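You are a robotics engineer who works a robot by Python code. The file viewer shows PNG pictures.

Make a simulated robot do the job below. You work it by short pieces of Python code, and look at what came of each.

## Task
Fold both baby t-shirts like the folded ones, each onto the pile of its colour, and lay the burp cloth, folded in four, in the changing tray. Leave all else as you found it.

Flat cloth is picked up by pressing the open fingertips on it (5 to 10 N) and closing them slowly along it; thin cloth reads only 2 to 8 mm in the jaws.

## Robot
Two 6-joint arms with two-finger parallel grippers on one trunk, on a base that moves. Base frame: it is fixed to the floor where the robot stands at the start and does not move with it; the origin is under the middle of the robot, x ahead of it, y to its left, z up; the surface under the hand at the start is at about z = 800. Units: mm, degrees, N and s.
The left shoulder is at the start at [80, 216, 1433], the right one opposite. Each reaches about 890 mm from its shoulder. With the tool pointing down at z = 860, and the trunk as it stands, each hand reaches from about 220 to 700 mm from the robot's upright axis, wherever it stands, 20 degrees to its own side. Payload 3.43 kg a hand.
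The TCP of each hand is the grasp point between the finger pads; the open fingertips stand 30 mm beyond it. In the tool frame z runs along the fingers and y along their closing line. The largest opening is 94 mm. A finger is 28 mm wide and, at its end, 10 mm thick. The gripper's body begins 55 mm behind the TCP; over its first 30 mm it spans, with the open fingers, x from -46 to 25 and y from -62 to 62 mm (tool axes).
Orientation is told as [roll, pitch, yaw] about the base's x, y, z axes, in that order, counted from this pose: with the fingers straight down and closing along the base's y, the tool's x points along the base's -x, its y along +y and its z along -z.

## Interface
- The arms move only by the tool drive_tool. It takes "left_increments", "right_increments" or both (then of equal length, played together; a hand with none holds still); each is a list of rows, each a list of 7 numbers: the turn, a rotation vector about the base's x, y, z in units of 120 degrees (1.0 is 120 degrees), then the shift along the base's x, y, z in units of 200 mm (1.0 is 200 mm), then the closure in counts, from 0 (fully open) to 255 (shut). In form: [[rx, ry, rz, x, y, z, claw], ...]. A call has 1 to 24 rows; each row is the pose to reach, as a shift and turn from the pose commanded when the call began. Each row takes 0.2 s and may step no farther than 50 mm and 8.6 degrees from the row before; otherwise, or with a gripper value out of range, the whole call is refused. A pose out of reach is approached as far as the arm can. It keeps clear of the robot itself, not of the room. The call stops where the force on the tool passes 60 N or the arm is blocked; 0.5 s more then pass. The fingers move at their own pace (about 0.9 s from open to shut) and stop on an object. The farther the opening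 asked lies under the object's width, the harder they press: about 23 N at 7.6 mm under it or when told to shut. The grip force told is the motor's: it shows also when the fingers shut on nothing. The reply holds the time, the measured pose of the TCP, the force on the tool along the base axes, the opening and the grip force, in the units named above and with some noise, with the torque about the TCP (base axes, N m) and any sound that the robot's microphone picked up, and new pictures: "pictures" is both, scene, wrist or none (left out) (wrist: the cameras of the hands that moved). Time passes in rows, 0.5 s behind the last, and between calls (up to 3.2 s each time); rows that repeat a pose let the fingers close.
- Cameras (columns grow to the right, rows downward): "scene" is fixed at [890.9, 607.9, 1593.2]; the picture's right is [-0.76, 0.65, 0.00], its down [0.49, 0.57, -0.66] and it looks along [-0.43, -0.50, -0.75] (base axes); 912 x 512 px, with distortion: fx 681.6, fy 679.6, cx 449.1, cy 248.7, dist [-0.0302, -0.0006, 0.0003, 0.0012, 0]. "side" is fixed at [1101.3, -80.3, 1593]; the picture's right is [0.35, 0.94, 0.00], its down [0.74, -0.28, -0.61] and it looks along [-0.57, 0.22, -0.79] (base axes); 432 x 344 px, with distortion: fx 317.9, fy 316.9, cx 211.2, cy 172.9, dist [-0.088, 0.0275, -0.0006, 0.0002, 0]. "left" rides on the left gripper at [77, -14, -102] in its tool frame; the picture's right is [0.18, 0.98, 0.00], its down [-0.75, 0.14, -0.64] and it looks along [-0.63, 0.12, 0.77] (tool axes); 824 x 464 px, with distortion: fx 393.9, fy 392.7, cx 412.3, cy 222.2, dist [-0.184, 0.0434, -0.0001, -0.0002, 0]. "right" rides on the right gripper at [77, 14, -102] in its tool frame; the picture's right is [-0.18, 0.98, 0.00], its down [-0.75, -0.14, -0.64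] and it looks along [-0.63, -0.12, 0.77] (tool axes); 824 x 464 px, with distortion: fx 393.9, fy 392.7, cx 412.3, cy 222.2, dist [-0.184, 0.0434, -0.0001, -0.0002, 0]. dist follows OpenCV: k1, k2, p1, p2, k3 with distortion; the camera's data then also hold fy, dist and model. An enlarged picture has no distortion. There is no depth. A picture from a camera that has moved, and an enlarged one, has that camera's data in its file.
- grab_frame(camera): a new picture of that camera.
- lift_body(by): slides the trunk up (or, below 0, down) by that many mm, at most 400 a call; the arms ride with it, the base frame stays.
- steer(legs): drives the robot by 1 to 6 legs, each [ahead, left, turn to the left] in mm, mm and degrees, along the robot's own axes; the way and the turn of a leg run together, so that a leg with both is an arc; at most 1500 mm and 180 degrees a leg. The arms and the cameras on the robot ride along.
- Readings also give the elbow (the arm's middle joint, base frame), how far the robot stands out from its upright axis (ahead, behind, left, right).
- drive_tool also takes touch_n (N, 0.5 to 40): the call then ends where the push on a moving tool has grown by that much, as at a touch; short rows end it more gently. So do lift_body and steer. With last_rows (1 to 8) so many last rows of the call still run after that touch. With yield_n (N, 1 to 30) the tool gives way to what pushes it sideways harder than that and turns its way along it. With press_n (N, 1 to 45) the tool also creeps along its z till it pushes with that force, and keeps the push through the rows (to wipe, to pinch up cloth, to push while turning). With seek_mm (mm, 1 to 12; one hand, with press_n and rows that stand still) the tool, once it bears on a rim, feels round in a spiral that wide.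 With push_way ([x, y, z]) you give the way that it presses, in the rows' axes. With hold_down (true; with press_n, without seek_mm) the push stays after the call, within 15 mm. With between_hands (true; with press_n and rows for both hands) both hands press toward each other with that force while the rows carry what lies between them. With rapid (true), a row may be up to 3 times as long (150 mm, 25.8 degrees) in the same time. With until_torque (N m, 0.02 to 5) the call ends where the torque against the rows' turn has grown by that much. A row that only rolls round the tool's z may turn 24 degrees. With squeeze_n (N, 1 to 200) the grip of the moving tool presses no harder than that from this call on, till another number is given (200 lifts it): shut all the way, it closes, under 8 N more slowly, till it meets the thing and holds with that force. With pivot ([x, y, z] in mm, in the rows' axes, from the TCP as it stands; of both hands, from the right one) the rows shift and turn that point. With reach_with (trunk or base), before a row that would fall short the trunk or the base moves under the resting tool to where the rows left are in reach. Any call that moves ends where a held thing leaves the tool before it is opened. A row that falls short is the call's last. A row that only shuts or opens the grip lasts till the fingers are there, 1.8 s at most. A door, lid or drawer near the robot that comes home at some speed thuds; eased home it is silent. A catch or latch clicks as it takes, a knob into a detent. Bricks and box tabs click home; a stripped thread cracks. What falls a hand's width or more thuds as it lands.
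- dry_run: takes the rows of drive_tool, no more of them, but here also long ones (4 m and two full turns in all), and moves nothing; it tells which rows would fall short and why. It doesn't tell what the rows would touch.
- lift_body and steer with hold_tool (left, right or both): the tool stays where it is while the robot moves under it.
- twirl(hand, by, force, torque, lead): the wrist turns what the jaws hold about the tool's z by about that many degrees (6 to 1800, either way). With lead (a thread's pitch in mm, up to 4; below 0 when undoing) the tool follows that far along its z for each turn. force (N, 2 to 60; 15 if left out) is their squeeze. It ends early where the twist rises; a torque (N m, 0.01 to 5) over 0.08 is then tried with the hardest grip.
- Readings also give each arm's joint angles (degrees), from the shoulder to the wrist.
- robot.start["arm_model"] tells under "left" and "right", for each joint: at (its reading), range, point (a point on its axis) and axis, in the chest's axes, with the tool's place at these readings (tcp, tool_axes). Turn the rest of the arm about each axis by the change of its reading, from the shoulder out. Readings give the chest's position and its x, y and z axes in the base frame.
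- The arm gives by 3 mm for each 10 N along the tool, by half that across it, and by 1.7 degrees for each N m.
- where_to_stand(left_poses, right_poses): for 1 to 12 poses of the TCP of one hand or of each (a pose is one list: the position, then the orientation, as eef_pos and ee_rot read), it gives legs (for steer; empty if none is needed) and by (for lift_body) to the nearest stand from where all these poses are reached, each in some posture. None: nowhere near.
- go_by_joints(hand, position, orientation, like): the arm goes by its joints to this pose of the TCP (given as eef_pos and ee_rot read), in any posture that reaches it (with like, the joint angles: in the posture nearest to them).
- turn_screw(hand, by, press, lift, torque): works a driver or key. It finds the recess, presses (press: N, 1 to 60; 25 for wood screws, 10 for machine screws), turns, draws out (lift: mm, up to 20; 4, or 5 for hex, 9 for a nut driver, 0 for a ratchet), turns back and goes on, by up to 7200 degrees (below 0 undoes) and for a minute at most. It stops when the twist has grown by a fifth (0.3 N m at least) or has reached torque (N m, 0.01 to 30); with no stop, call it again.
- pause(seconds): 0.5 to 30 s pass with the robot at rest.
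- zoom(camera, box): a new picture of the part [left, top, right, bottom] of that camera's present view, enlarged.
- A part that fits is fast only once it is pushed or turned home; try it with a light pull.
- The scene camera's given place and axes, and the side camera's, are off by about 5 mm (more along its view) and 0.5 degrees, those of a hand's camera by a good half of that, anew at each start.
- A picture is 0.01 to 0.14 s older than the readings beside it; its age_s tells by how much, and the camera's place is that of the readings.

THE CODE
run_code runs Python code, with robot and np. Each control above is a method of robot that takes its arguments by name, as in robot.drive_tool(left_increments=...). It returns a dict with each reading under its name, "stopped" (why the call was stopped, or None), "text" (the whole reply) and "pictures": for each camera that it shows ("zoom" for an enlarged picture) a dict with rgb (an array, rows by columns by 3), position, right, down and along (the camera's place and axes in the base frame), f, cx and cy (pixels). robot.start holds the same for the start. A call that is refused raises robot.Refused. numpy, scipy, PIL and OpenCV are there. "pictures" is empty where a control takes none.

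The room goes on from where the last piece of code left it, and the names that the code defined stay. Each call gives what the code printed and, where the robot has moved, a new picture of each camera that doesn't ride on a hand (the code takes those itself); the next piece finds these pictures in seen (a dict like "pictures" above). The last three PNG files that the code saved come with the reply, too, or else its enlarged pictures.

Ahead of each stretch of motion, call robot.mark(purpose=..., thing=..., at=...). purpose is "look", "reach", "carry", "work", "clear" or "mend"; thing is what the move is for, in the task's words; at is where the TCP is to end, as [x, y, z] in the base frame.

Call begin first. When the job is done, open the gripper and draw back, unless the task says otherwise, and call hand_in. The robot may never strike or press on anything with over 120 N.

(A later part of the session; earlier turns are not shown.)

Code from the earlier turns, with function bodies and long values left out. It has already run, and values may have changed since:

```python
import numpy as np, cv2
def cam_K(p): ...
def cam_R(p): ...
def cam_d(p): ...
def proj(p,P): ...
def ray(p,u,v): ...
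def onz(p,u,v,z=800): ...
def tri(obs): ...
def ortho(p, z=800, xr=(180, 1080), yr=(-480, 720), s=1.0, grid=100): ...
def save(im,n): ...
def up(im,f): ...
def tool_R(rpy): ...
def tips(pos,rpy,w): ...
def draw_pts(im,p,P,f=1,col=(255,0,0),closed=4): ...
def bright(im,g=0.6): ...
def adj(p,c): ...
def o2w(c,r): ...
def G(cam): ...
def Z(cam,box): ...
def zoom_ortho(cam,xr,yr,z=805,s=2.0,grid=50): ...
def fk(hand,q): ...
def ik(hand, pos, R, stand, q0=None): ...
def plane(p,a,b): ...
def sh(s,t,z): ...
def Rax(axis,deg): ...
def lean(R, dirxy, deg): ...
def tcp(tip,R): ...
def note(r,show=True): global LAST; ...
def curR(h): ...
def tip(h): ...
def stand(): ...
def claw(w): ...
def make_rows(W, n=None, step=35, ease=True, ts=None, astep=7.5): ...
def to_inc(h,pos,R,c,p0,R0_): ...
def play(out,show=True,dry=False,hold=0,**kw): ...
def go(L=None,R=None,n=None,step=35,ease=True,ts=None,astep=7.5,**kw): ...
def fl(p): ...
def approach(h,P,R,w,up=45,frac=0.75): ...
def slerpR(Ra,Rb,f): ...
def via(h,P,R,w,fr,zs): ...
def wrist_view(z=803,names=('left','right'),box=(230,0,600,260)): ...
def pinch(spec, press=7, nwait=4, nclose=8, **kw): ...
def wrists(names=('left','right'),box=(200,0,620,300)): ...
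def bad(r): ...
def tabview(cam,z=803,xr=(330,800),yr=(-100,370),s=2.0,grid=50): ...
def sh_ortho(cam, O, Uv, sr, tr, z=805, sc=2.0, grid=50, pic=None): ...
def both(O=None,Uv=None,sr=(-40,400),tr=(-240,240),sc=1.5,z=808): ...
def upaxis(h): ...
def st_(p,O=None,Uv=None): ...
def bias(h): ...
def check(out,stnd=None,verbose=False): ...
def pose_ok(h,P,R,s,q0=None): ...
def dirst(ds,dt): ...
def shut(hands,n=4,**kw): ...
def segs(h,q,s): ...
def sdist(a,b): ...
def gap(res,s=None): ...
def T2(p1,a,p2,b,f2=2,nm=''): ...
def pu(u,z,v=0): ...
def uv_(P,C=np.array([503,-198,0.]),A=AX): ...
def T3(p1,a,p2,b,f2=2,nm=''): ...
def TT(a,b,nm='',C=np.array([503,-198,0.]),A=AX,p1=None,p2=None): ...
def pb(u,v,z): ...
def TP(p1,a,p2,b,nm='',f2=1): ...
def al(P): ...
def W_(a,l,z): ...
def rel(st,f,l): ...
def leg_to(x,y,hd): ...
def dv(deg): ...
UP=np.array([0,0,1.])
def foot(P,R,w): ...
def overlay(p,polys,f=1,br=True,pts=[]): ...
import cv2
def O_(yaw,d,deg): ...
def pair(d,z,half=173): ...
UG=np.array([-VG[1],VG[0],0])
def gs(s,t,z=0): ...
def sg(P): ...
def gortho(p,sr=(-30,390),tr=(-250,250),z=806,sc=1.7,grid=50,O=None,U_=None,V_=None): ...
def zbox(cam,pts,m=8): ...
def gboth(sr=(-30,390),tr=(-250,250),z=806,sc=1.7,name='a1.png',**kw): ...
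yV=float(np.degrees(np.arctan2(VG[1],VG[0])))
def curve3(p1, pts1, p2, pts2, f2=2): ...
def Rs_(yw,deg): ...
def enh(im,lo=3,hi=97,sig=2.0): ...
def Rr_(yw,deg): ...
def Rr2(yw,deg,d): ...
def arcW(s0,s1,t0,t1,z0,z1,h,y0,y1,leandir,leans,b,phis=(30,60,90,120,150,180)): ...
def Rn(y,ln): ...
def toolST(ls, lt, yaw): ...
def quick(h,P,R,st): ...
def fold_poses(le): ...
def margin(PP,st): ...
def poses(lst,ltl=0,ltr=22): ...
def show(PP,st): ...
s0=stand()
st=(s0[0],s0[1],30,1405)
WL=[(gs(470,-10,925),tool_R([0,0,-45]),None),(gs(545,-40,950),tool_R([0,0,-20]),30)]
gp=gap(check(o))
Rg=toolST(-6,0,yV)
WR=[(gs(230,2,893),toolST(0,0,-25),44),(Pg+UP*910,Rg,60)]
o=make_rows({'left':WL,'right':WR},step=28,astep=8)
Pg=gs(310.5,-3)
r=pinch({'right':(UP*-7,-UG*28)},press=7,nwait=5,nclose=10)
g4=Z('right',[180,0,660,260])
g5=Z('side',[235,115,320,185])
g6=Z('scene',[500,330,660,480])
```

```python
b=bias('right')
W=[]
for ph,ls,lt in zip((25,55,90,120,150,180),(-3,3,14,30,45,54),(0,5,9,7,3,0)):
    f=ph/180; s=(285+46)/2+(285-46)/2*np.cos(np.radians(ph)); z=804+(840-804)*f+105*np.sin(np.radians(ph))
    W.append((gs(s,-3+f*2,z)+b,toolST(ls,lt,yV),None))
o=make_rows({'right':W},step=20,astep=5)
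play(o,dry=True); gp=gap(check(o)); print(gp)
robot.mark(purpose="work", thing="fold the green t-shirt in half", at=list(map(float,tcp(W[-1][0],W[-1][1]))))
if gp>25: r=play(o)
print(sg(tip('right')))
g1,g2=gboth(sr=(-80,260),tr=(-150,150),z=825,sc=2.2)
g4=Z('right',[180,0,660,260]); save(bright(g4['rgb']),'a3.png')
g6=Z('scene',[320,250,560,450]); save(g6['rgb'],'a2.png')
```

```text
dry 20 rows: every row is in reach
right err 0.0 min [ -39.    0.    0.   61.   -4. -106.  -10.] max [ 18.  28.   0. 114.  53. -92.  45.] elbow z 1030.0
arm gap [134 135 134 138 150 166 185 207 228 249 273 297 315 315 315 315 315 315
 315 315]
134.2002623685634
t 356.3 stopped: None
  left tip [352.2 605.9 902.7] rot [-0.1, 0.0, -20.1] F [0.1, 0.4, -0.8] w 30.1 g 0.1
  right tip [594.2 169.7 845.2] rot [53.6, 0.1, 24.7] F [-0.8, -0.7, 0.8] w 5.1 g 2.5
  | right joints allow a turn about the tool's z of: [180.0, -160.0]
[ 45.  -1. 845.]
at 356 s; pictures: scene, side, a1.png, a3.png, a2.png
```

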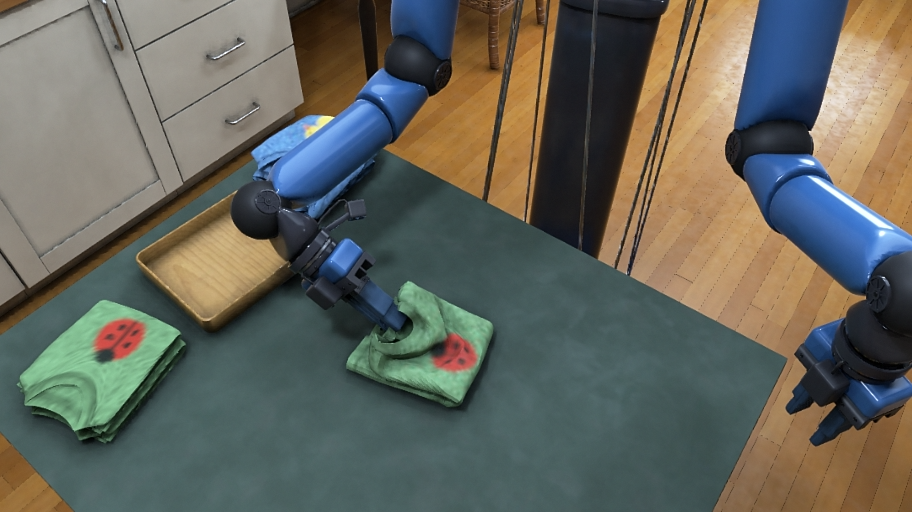

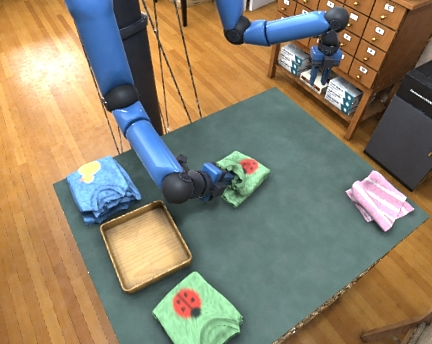

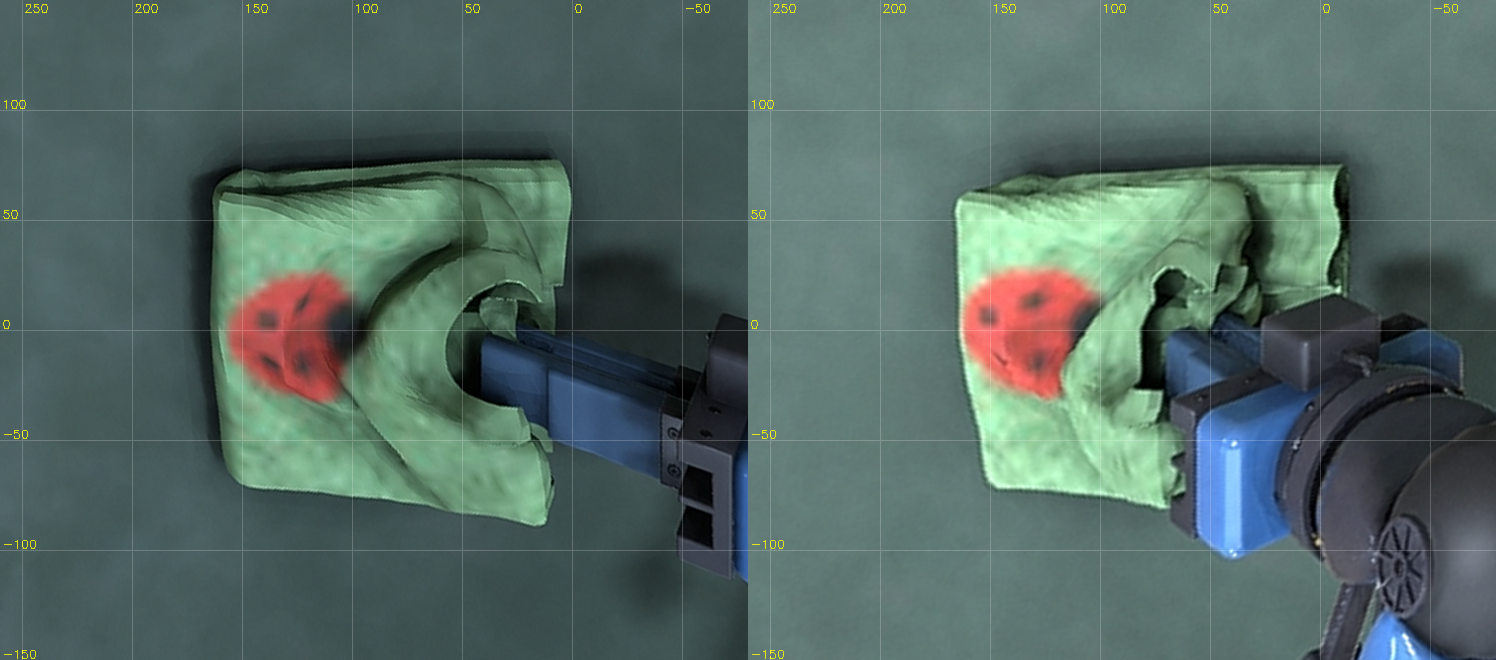

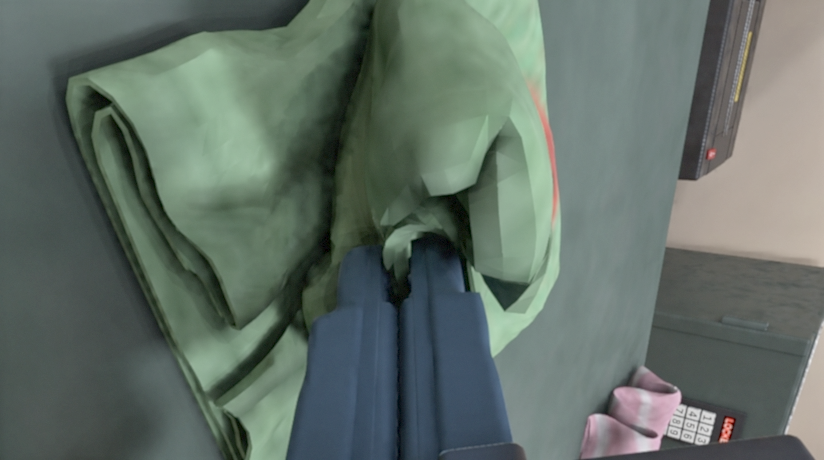

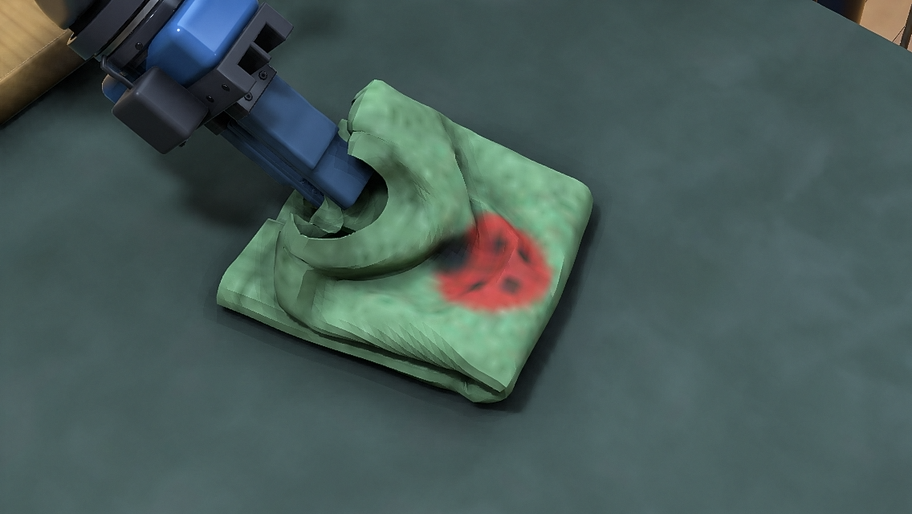

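```python
W=[(gs(40,1,834),toolST(54,0,yV),None),(gs(39,1,834),toolST(54,0,yV),16),(gs(-18,2,829),toolST(52,0,yV),16),(gs(-38,2,850),toolST(42,0,yV),20),(gs(-20,0,895),toolST(20,0,yV),26)]
o=make_rows({'right':W},n=16,ts=[0.15,0.32,0.64,0.8,1.0],ease=False)
play(o,dry=True); gp=gap(check(o)); print(gp)
robot.mark(purpose="clear", thing="green t-shirt's collar", at=list(map(float,tcp(W[-1][0],W[-1][1]))))
r=play(o)
g1,g2=gboth(sr=(-80,260),tr=(-150,150),z=825,sc=2.2)
g4=G('right'); save(bright(g4['rgb']),'a3.png')
g6=Z('scene',[320,260,530,430]); save(g6['rgb'],'a2.png')
```

```text
dry 16 rows: every row is in reach
right err 0.0 min [  12.    5.    0.   76.   22. -112.  -17.] max [ 27.   8.   0. 107.  53. -98.   2.] elbow z 1034.0
arm gap [315 315 315 315 315 315 315 315 315 315 315 315 315 315 315 315]
315.17908963616276
t 360.5 stopped: None
  left tip [352.2 605.8 902.7] rot [-0.1, 0.0, -20.1] F [0.6, -0.4, -0.3] w 30.1 g 0.0
  right tip [622.6 109.4 893.2] rot [20.3, 0.1, 24.8] F [0.0, -0.7, -0.1] w 26.3 g 0.0
  | right joints allow a turn about the tool's z of: [170.0, -170.0]
at 360 s; pictures: scene, side, a1.png, a3.png, a2.png
```

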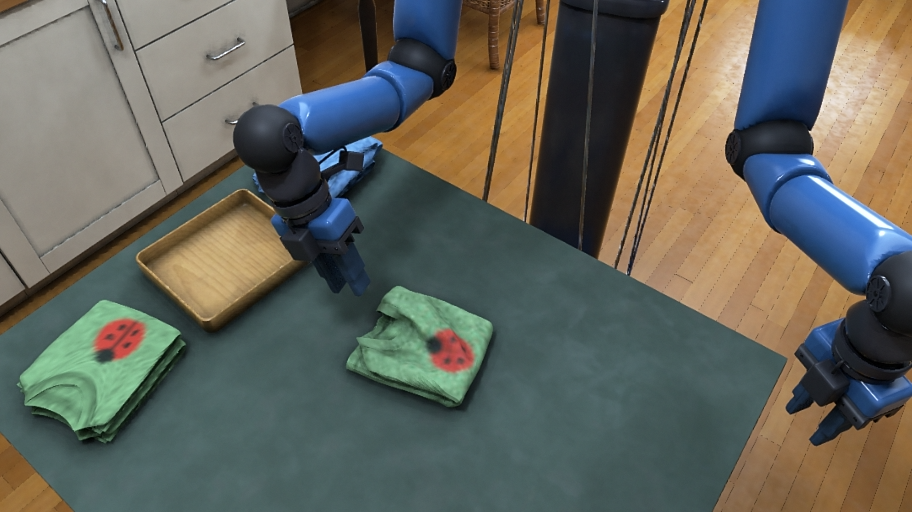

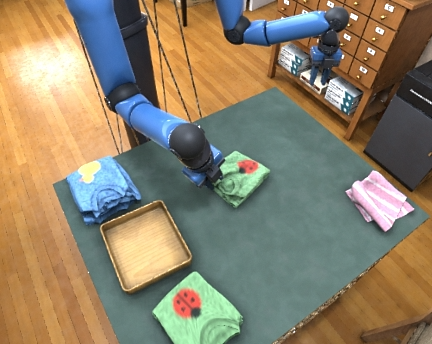

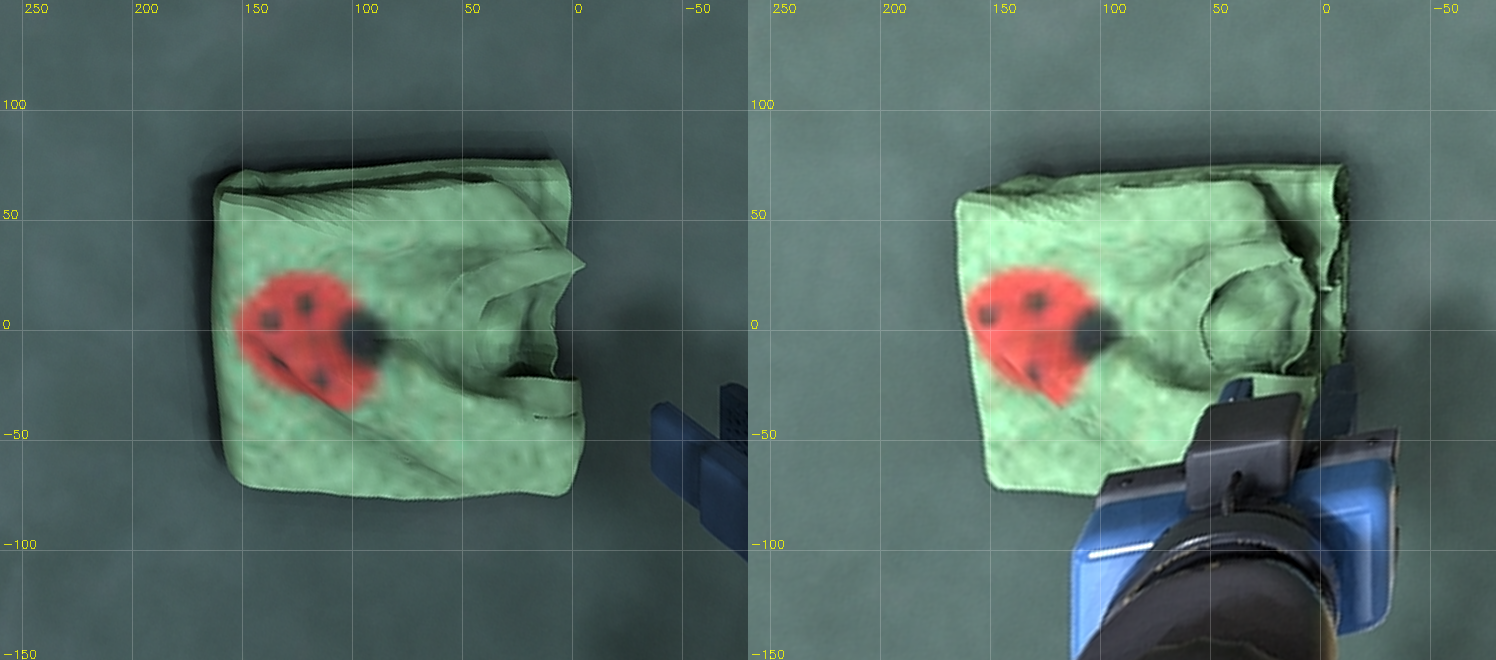

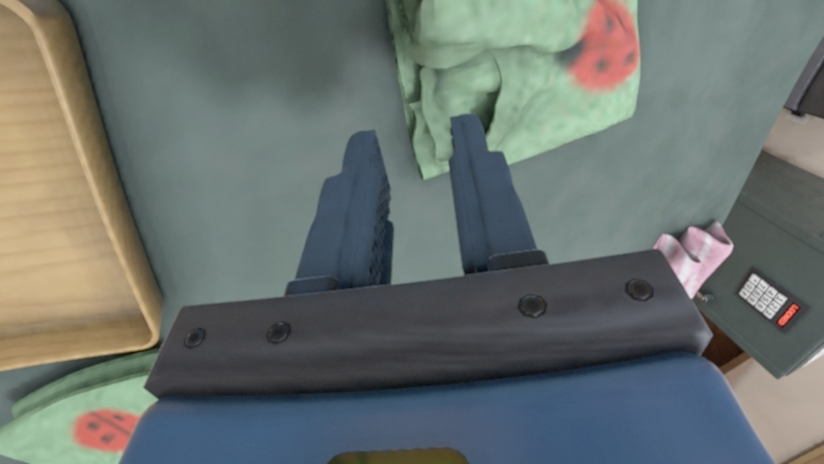

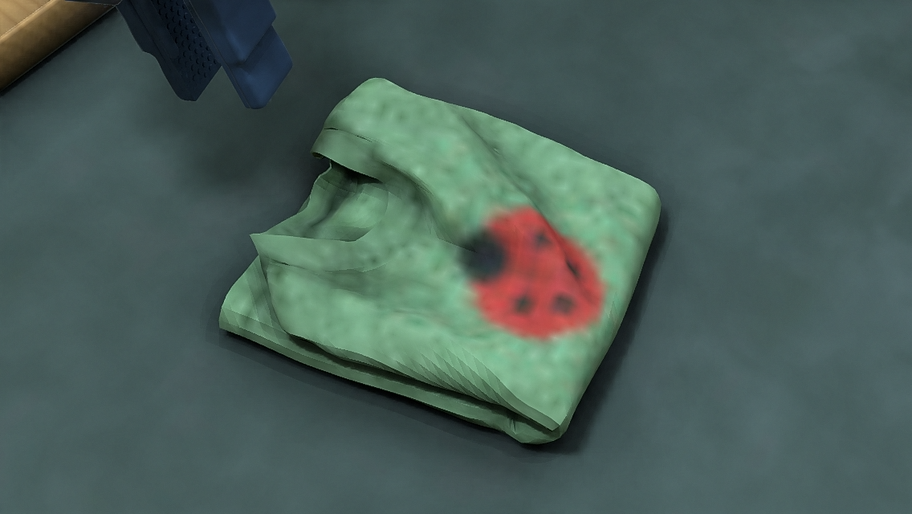

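```python
Rg=toolST(-6,0,yV-3); Pg=gs(149,-2)
W=[(gs(70,-1,900),toolST(6,0,yV-1),38),(Pg+UP*865,Rg,44)]
o=make_rows({'right':W},step=28,astep=6)
play(o,dry=True); gp=gap(check(o)); print(gp)
robot.mark(purpose="reach", thing="folded green t-shirt", at=list(map(float,gs(135,-2,833))))
r=play(o)
g4=Z('right',[220,0,620,230]); save(overlay(g4,foot(Pg+UP*803,Rg,44)+foot(Pg+UP*822,Rg,44)[:0],br=False),'a3.png')
g5=Z('side',[195,135,285,215]); save(up(g5['rgb'],2),'a2.png')
gp1=Z('scene',[5,285,200,455]); gp2=Z('side',[140,260,255,344])
save(np.hstack([gp1['rgb'],cv2.resize(gp2['rgb'],(int(gp2['rgb'].shape[1]*514/343),514))]),'a1.png')
```

```text
dry 8 rows: every row is in reach
right err 0.0 min [ -27.    5.    0.   92.   -5. -112.    4.] max [   9.   14.    0.  108.   20. -109.   33.] elbow z 1034.0
arm gap [315 315 315 315 311 285 261 251]
250.61414645469165
t 362.4 stopped: None
  left tip [352.  606.  902.7] rot [-0.1, 0.0, -20.1] F [0.2, 0.5, -0.1] w 30.1 g 0.1
  right tip [549.7 263.3 864.2] rot [-6.4, -0.5, 21.6] F [-0.2, 0.2, 0.1] w 44.4 g 0.0
  | right joints allow a turn about the tool's z of: [130.0, -200.0]
at 362 s; pictures: scene, side, a3.png, a2.png, a1.png
```

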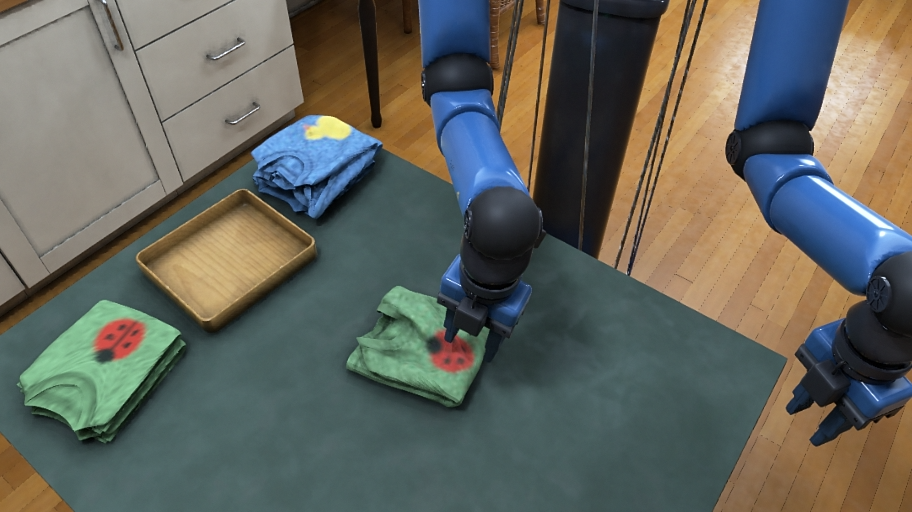

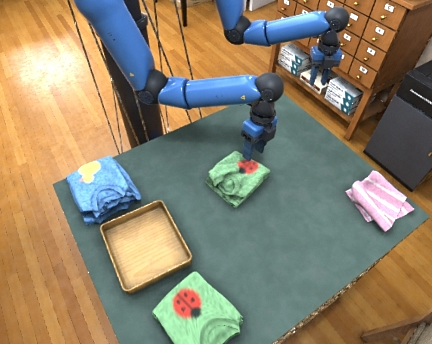

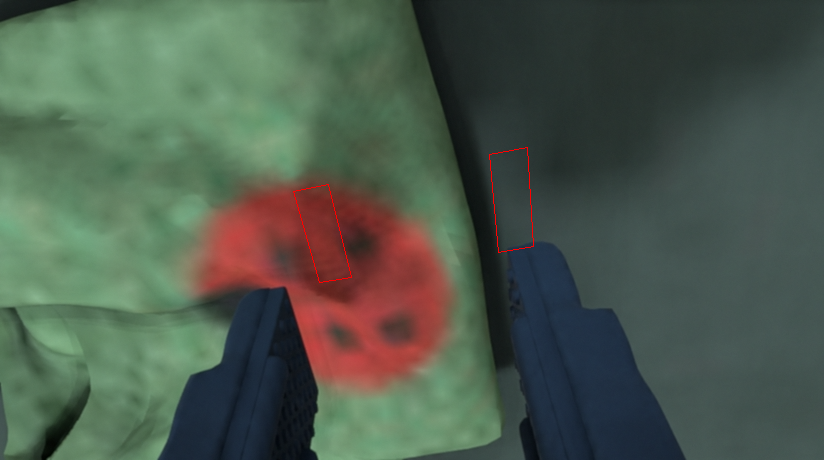

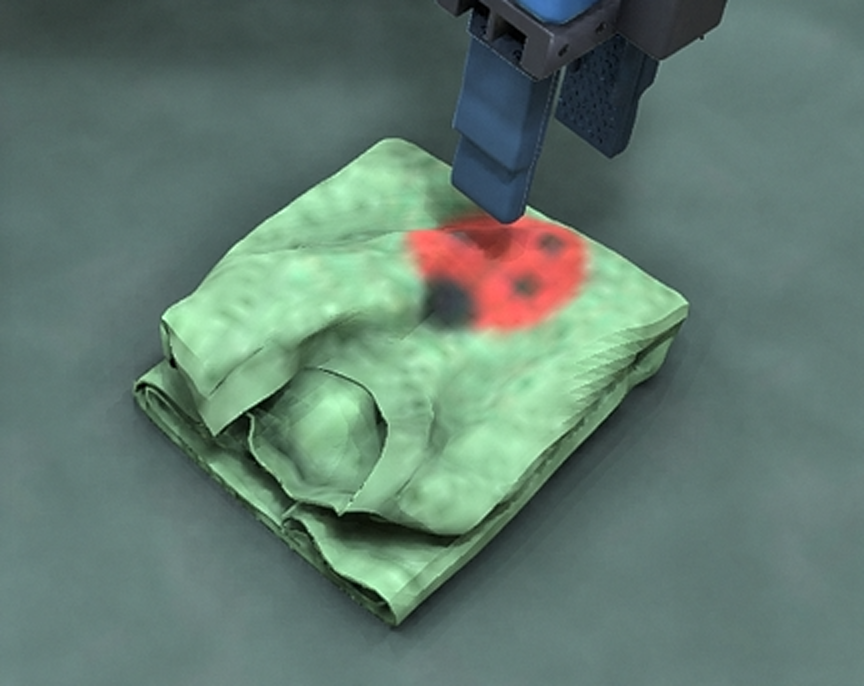

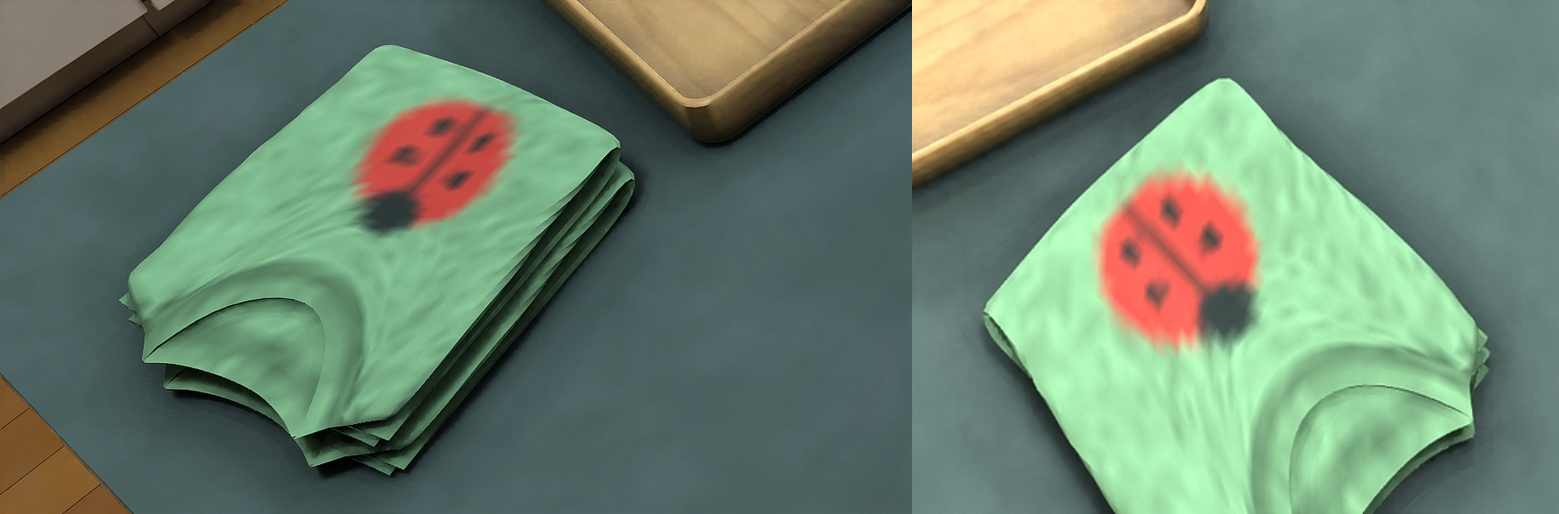

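```python
Pg=gs(150,-2)
r=go(R=[(Pg+UP*816,Rg,44)],step=16)
eU=dv(yV+90-3)
r=pinch({'right':(UP*-6,-eU*17)},press=7,nwait=5,nclose=8)
print(sg(tip('right')),bias('right'))
g4=Z('right',[180,0,660,260]); save(bright(g4['rgb']),'a3.png')
g5=Z('side',[195,135,285,215]); save(up(g5['rgb'],2),'a2.png')
g6=Z('scene',[320,260,530,430]); save(g6['rgb'],'a1.png')
```

```text
t 363.7 stopped: None
  left tip [352.  606.  902.7] rot [-0.1, 0.0, -20.1] F [-0.2, 1.2, -0.1] w 30.1 g 0.1
  right tip [550.3 264.9 815.6] rot [-5.9, -0.2, 21.6] F [0.3, 0.5, -0.7] w 44.4 g 0.0
  | right joints allow a turn about the tool's z of: [130.0, -200.0]
t 366.9 stopped: None
  left tip [352.3 606.3 902.7] rot [-0.1, 0.0, -20.1] F [0.5, -0.5, 0.3] w 30.1 g 0.0
  right tip [555.6 251.6 806.8] rot [-5.4, -0.2, 22.2] F [-1.5, 3.7, 6.0] w 8.6 g 9.0
  | right joints allow a turn about the tool's z of: [140.0, -200.0]
[136.  -2. 807.] [-1.2   2.96  3.6 ]
at 368 s; pictures: scene, side, a3.png, a2.png, a1.png
```

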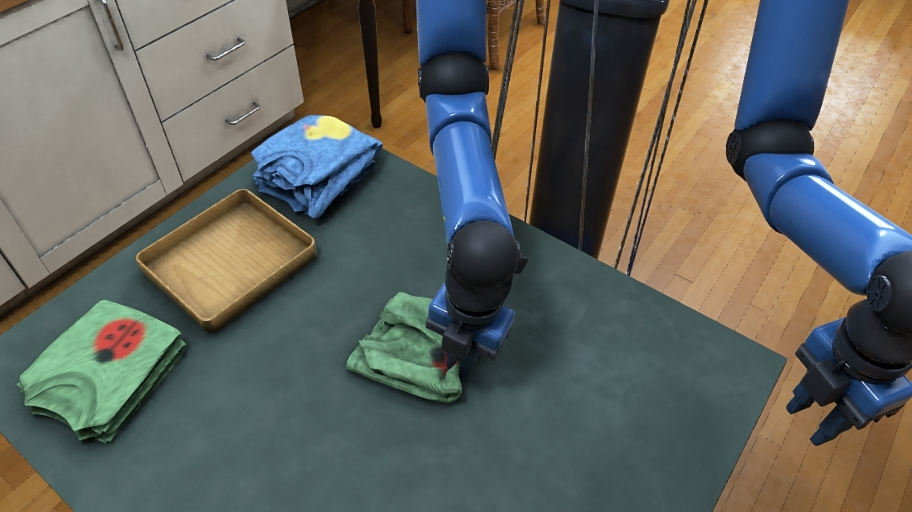

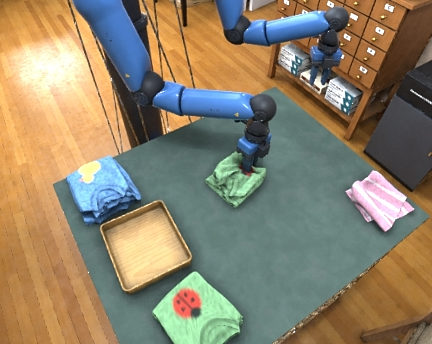

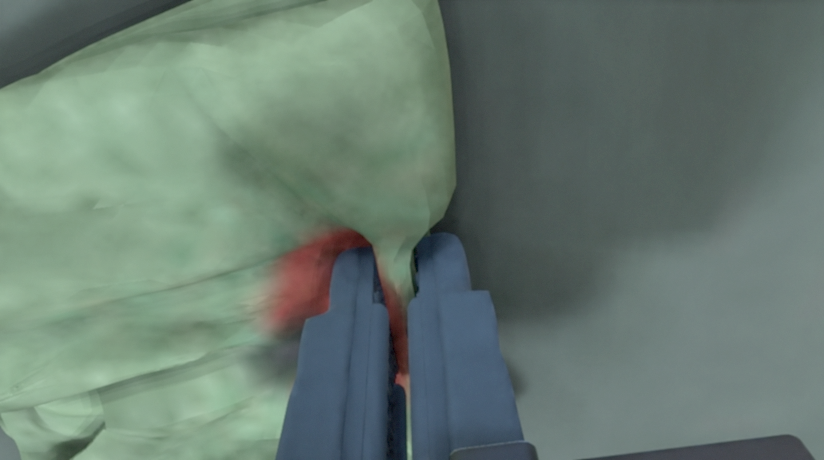

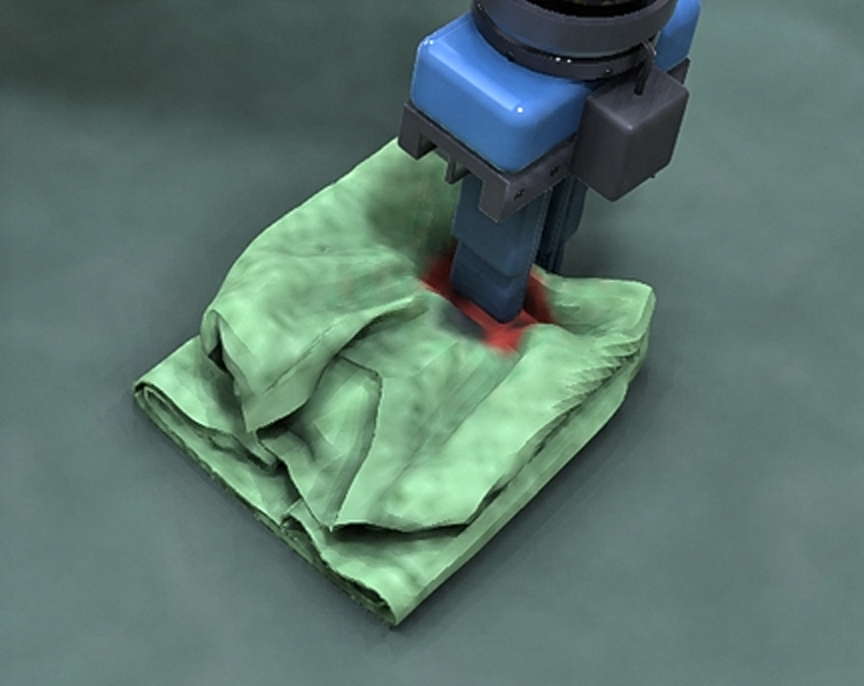

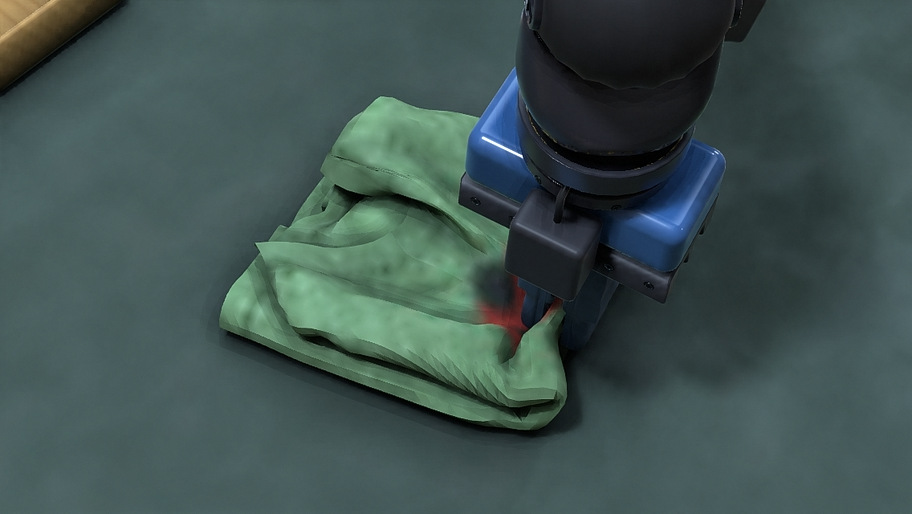

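```python
b=bias('right')
PGc=np.array([929.5,-43.5,0]); AG=dv(24.8); LG=dv(114.8)
def pg(u,v,z): return PGc+AG*u+LG*v+UP*z
def ug(P): return uv_(P,PGc,AG)
W=[(gs(130,-2,850)+b,toolST(-4,3,yV-3),None),(gs(98,4,918)+b,toolST(0,12,yV),None),(gs(62,28,982)+b,O_(yV+10,32,24),None),(np.array([760,115,1025.]),O_(70,26,37),None),(np.array([900,45,1034.]),O_(103,24.8,44),None),(pg(112,0,1032),O_(114.8,24.8,47),None)]
o=make_rows({'right':W},step=30,astep=6)
print(len(o['right'][0])); play(o,dry=True); gp=gap(check(o)); print(gp)
```

```text
25
dry 25 rows: every row is in reach
right err 0.0 min [ -25.    3.    0.   66.   -6. -107. -115.] max [ 29.  40.   0. 126.  19. -63.  32.] elbow z 1034.0
arm gap [272 269 269 278 291 304 314 315 315 315 315 315 315 315 315 315 315 315
 315 315 315 315 315 315 315]
268.98462288333053
at 368 s; pictures: scene, side
```

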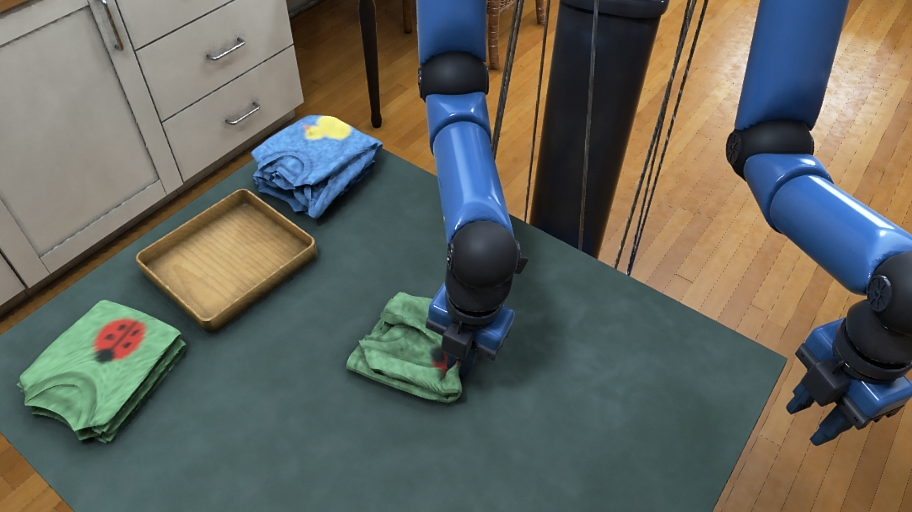

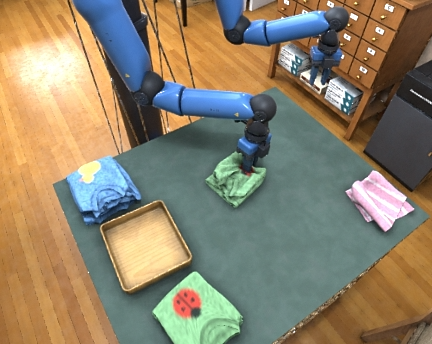

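```python
o=make_rows({'right':W},n=24)
robot.mark(purpose="carry", thing="folded green t-shirt onto the green pile", at=list(map(float,tcp(pg(-47,0,858),O_(114.8,24.8,52)))))
r=play(o)
print(ug(tip('right')))
z1=Z('scene',[0,230,260,470]); save(z1['rgb'],'a1.png')
z2=Z('side',[120,230,280,344]); save(up(z2['rgb'],2),'a2.png')
z3=G('right'); save(bright(z3['rgb']),'a3.png')
```

```text
t 374.1 stopped: None
  left tip [351.6 605.7 902.2] rot [-0.1, 0.0, -20.1] F [-0.6, -0.3, -0.1] w 30.1 g 0.0
  right tip [1030.6    1.7 1028.8] rot [-47.2, 0.0, 114.4] F [0.0, 0.0, 0.5] w 7.2 g 6.6
  | right joints allow a turn about the tool's z of: [280.0, -50.0]
[ 1.110e+02 -1.000e+00  1.029e+03]
at 376 s; pictures: scene, side, a1.png, a2.png, a3.png
```

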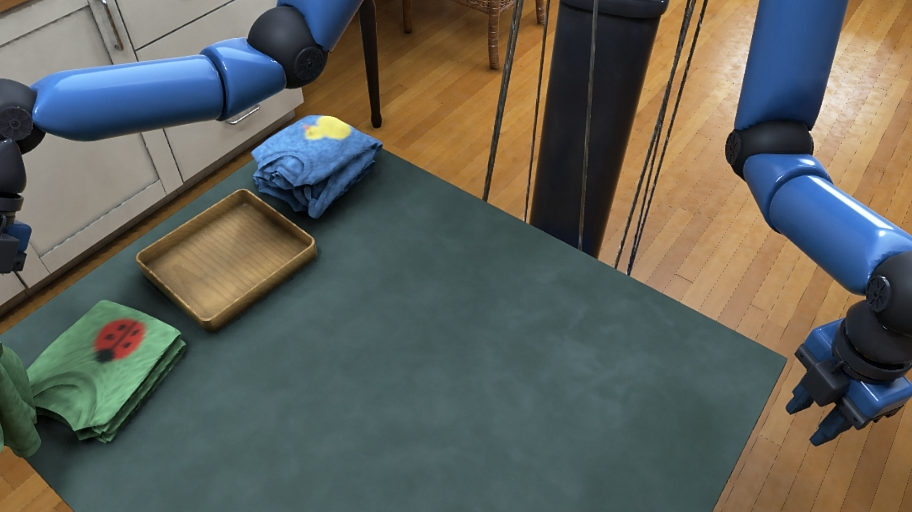

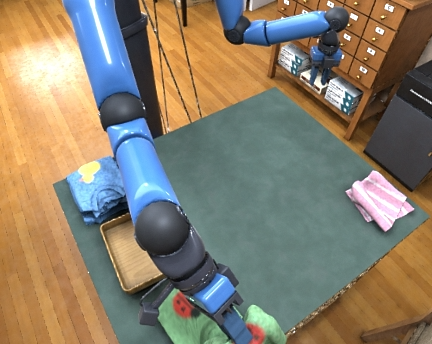

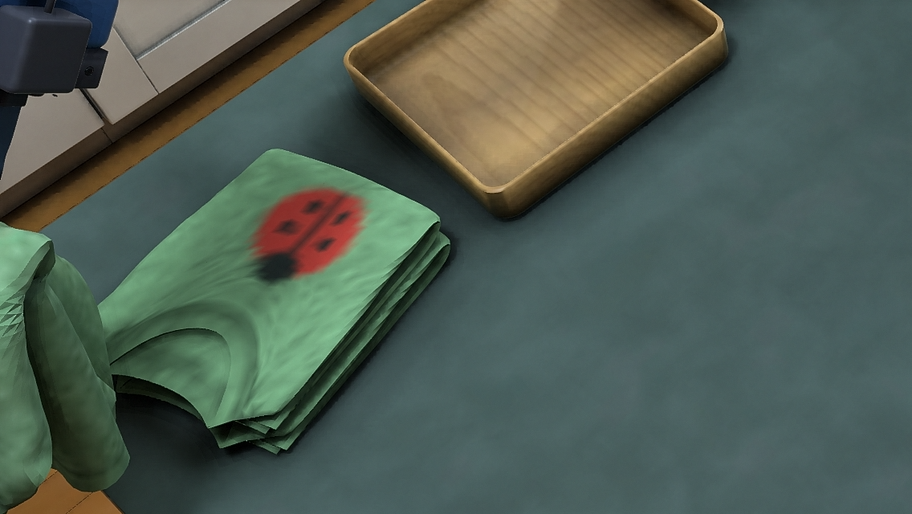

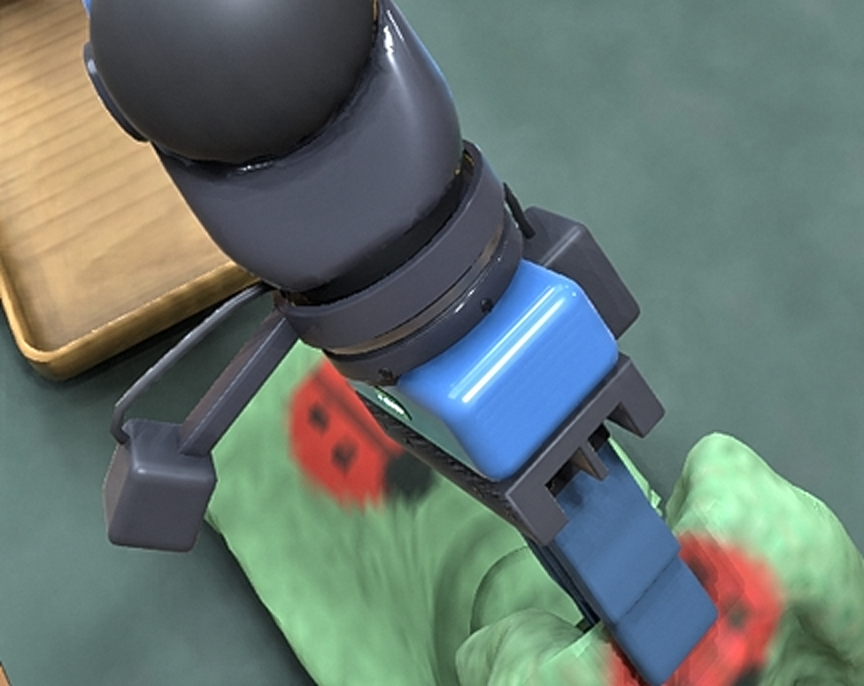

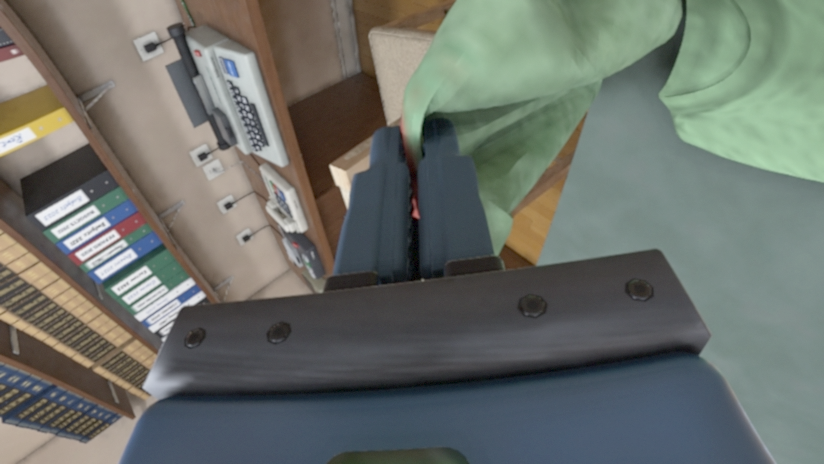

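```python
for a in [(128,460),(105,490),(70,480)]:
    P=TP(z1,a,z3,(599,87),'hem L'); print(ug(P))
P=TP(z1,(50,240),z3,(507,225),'closed L'); print(ug(P))
print(ug(onz(z3,682,5,860)),ug(onz(z3,682,5,880)))
z4=Z('right',[480,0,760,160]); save(z4['rgb'],'a3.png')
```

```text
hem L [1024.   37.  854.] err 2.7
[120.  33. 854.]
hem L [1033.   42.  847.] err 10.2
[130.  34. 847.]
hem L [1037.   35.  860.] err 16.3
[130.  27. 860.]
closed L [ 990.   18. 1011.] err 1.3
[  80.   30. 1011.]
[ 68. -26. 860.] [ 63. -30. 880.]
at 377 s; pictures: a3.png
```

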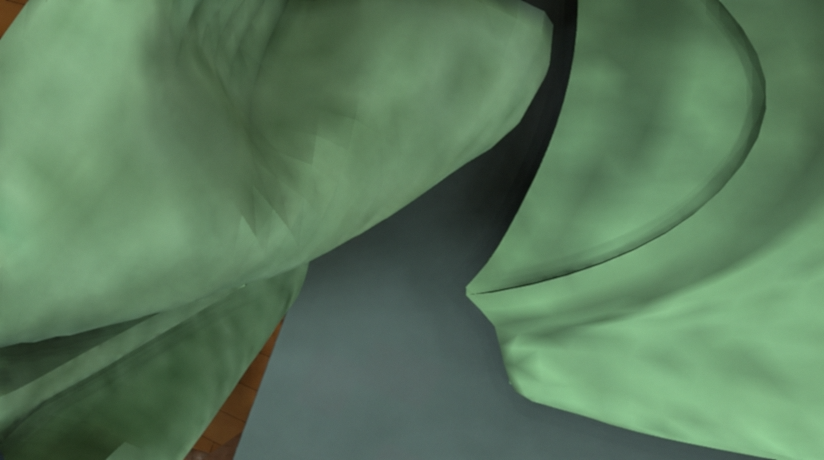

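```python
def Rp(ln): return O_(114.8,24.8,ln)
W=[(pg(84,0,1007),Rp(47),None),(pg(40,0,983),Rp(47),None),(pg(0,0,943),Rp(48),None),(pg(-30,0,895),Rp(50),None),(pg(-47,0,862),Rp(52),None)]
o=make_rows({'right':W},step=18,astep=4)
play(o,dry=True); gp=gap(check(o))
r=play(o)
print(ug(tip('right')))
z1=Z('scene',[0,240,230,470]); save(z1['rgb'],'a1.png')
z2=Z('side',[135,245,265,344]); save(up(z2['rgb'],2),'a2.png')
z3=G('right'); save(bright(z3['rgb']),'a3.png')
```

```text
dry 15 rows: every row is in reach
right err 0.0 min [  29.   11.    0.   68.   19.  -65. -136.] max [  38.   38.    0.   84.   35.  -48. -116.] elbow z 1044.0
arm gap [315 315 315 315 315 315 315 315 315 315 315 315 315 315 315]
t 379.9 stopped: None
  left tip [351.3 605.8 902.3] rot [-0.1, 0.0, -20.1] F [-0.1, 0.1, 0.5] w 30.1 g 0.1
  right tip [889.2 -63.7 863.7] rot [-52.3, 0.0, 114.8] F [0.4, -0.2, -0.1] w 7.2 g 5.7
  | right joints allow a turn about the tool's z of: [310.0, -30.0]
[-45.  -1. 864.]
at 380 s; pictures: scene, side, a1.png, a2.png, a3.png
```

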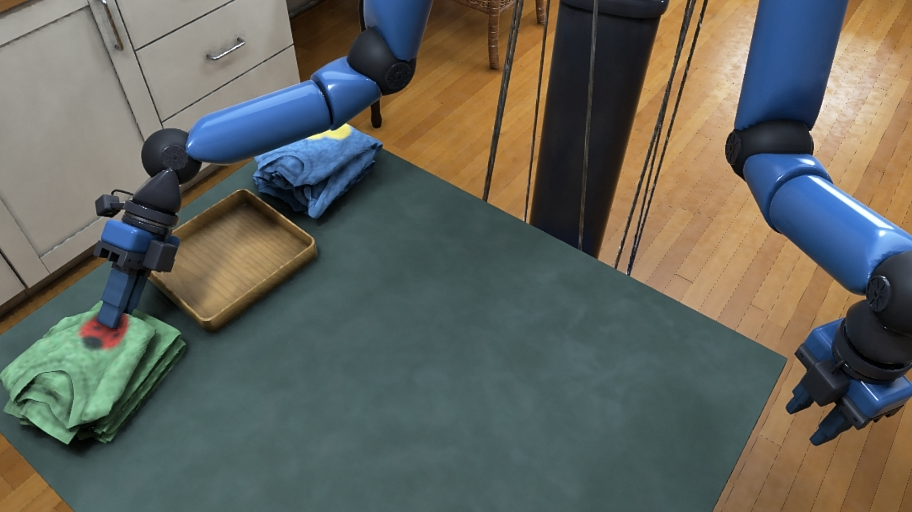

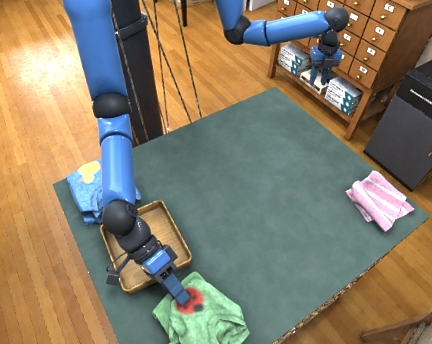

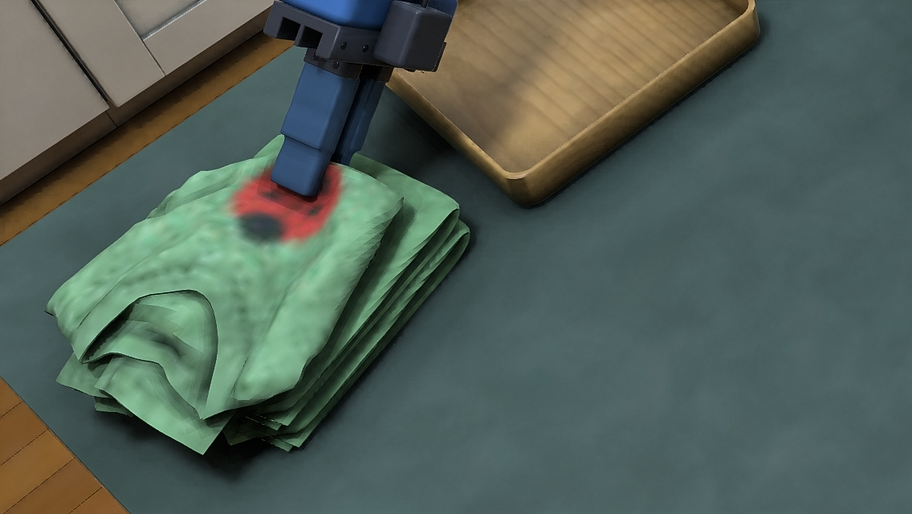

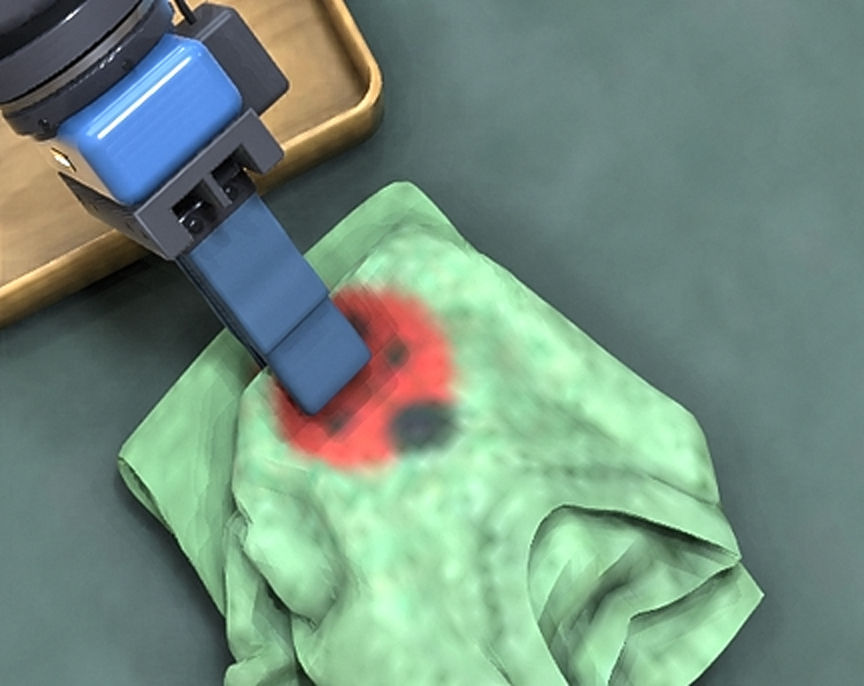

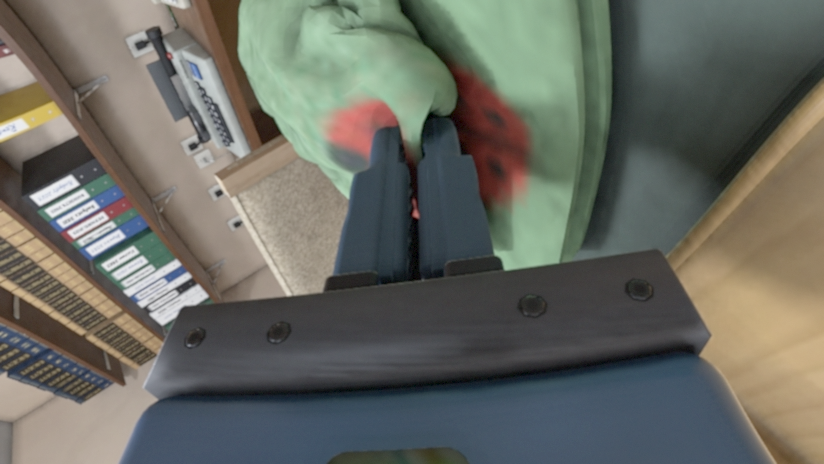

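```python
for nm,a,b in [('hem L',(205,453),(763,596)),('collar L',(203,418),(738,557)),('closed L',(402,200),(415,228)),('neck',(200,292),(560,508)),('head',(262,230),(420,428)),('sh L',(295,385),(697,420)),('lobe R',(200,172),(243,520)),('low R',(150,215),(232,670))]:
    P=TP(z1,a,z2,b,nm,2); print('    ',ug(P))
z4=Z('side',[145,285,205,344]); save(up(z4['rgb'],2),'a2.png')
z5=Z('scene',[0,290,130,400]); save(z5['rgb'],'a1.png')
z6=Z('right',[220,0,520,170]); save(z6['rgb'],'a3.png')
```

```text
hem L [1000.   49.  841.] err 0.9
     [103.  54. 841.]
collar L [990.  43. 861.] err 0.1
     [ 91.  53. 861.]
closed L [850. -21. 860.] err 1.2
     [-62.  54. 860.]
neck [961.  -9. 890.] err 0.9
     [ 43.  18. 890.]
head [920. -42. 874.] err 0.1
     [ -8.   6. 874.]
sh L [946.  49. 852.] err 0.5
     [ 53.  77. 852.]
lobe R [ 930. -103.  878.] err 2.5
     [-25. -54. 878.]
low R [ 965. -120.  849.] err 3.1
     [ -0. -84. 849.]
at 380 s; pictures: a2.png, a1.png, a3.png
```

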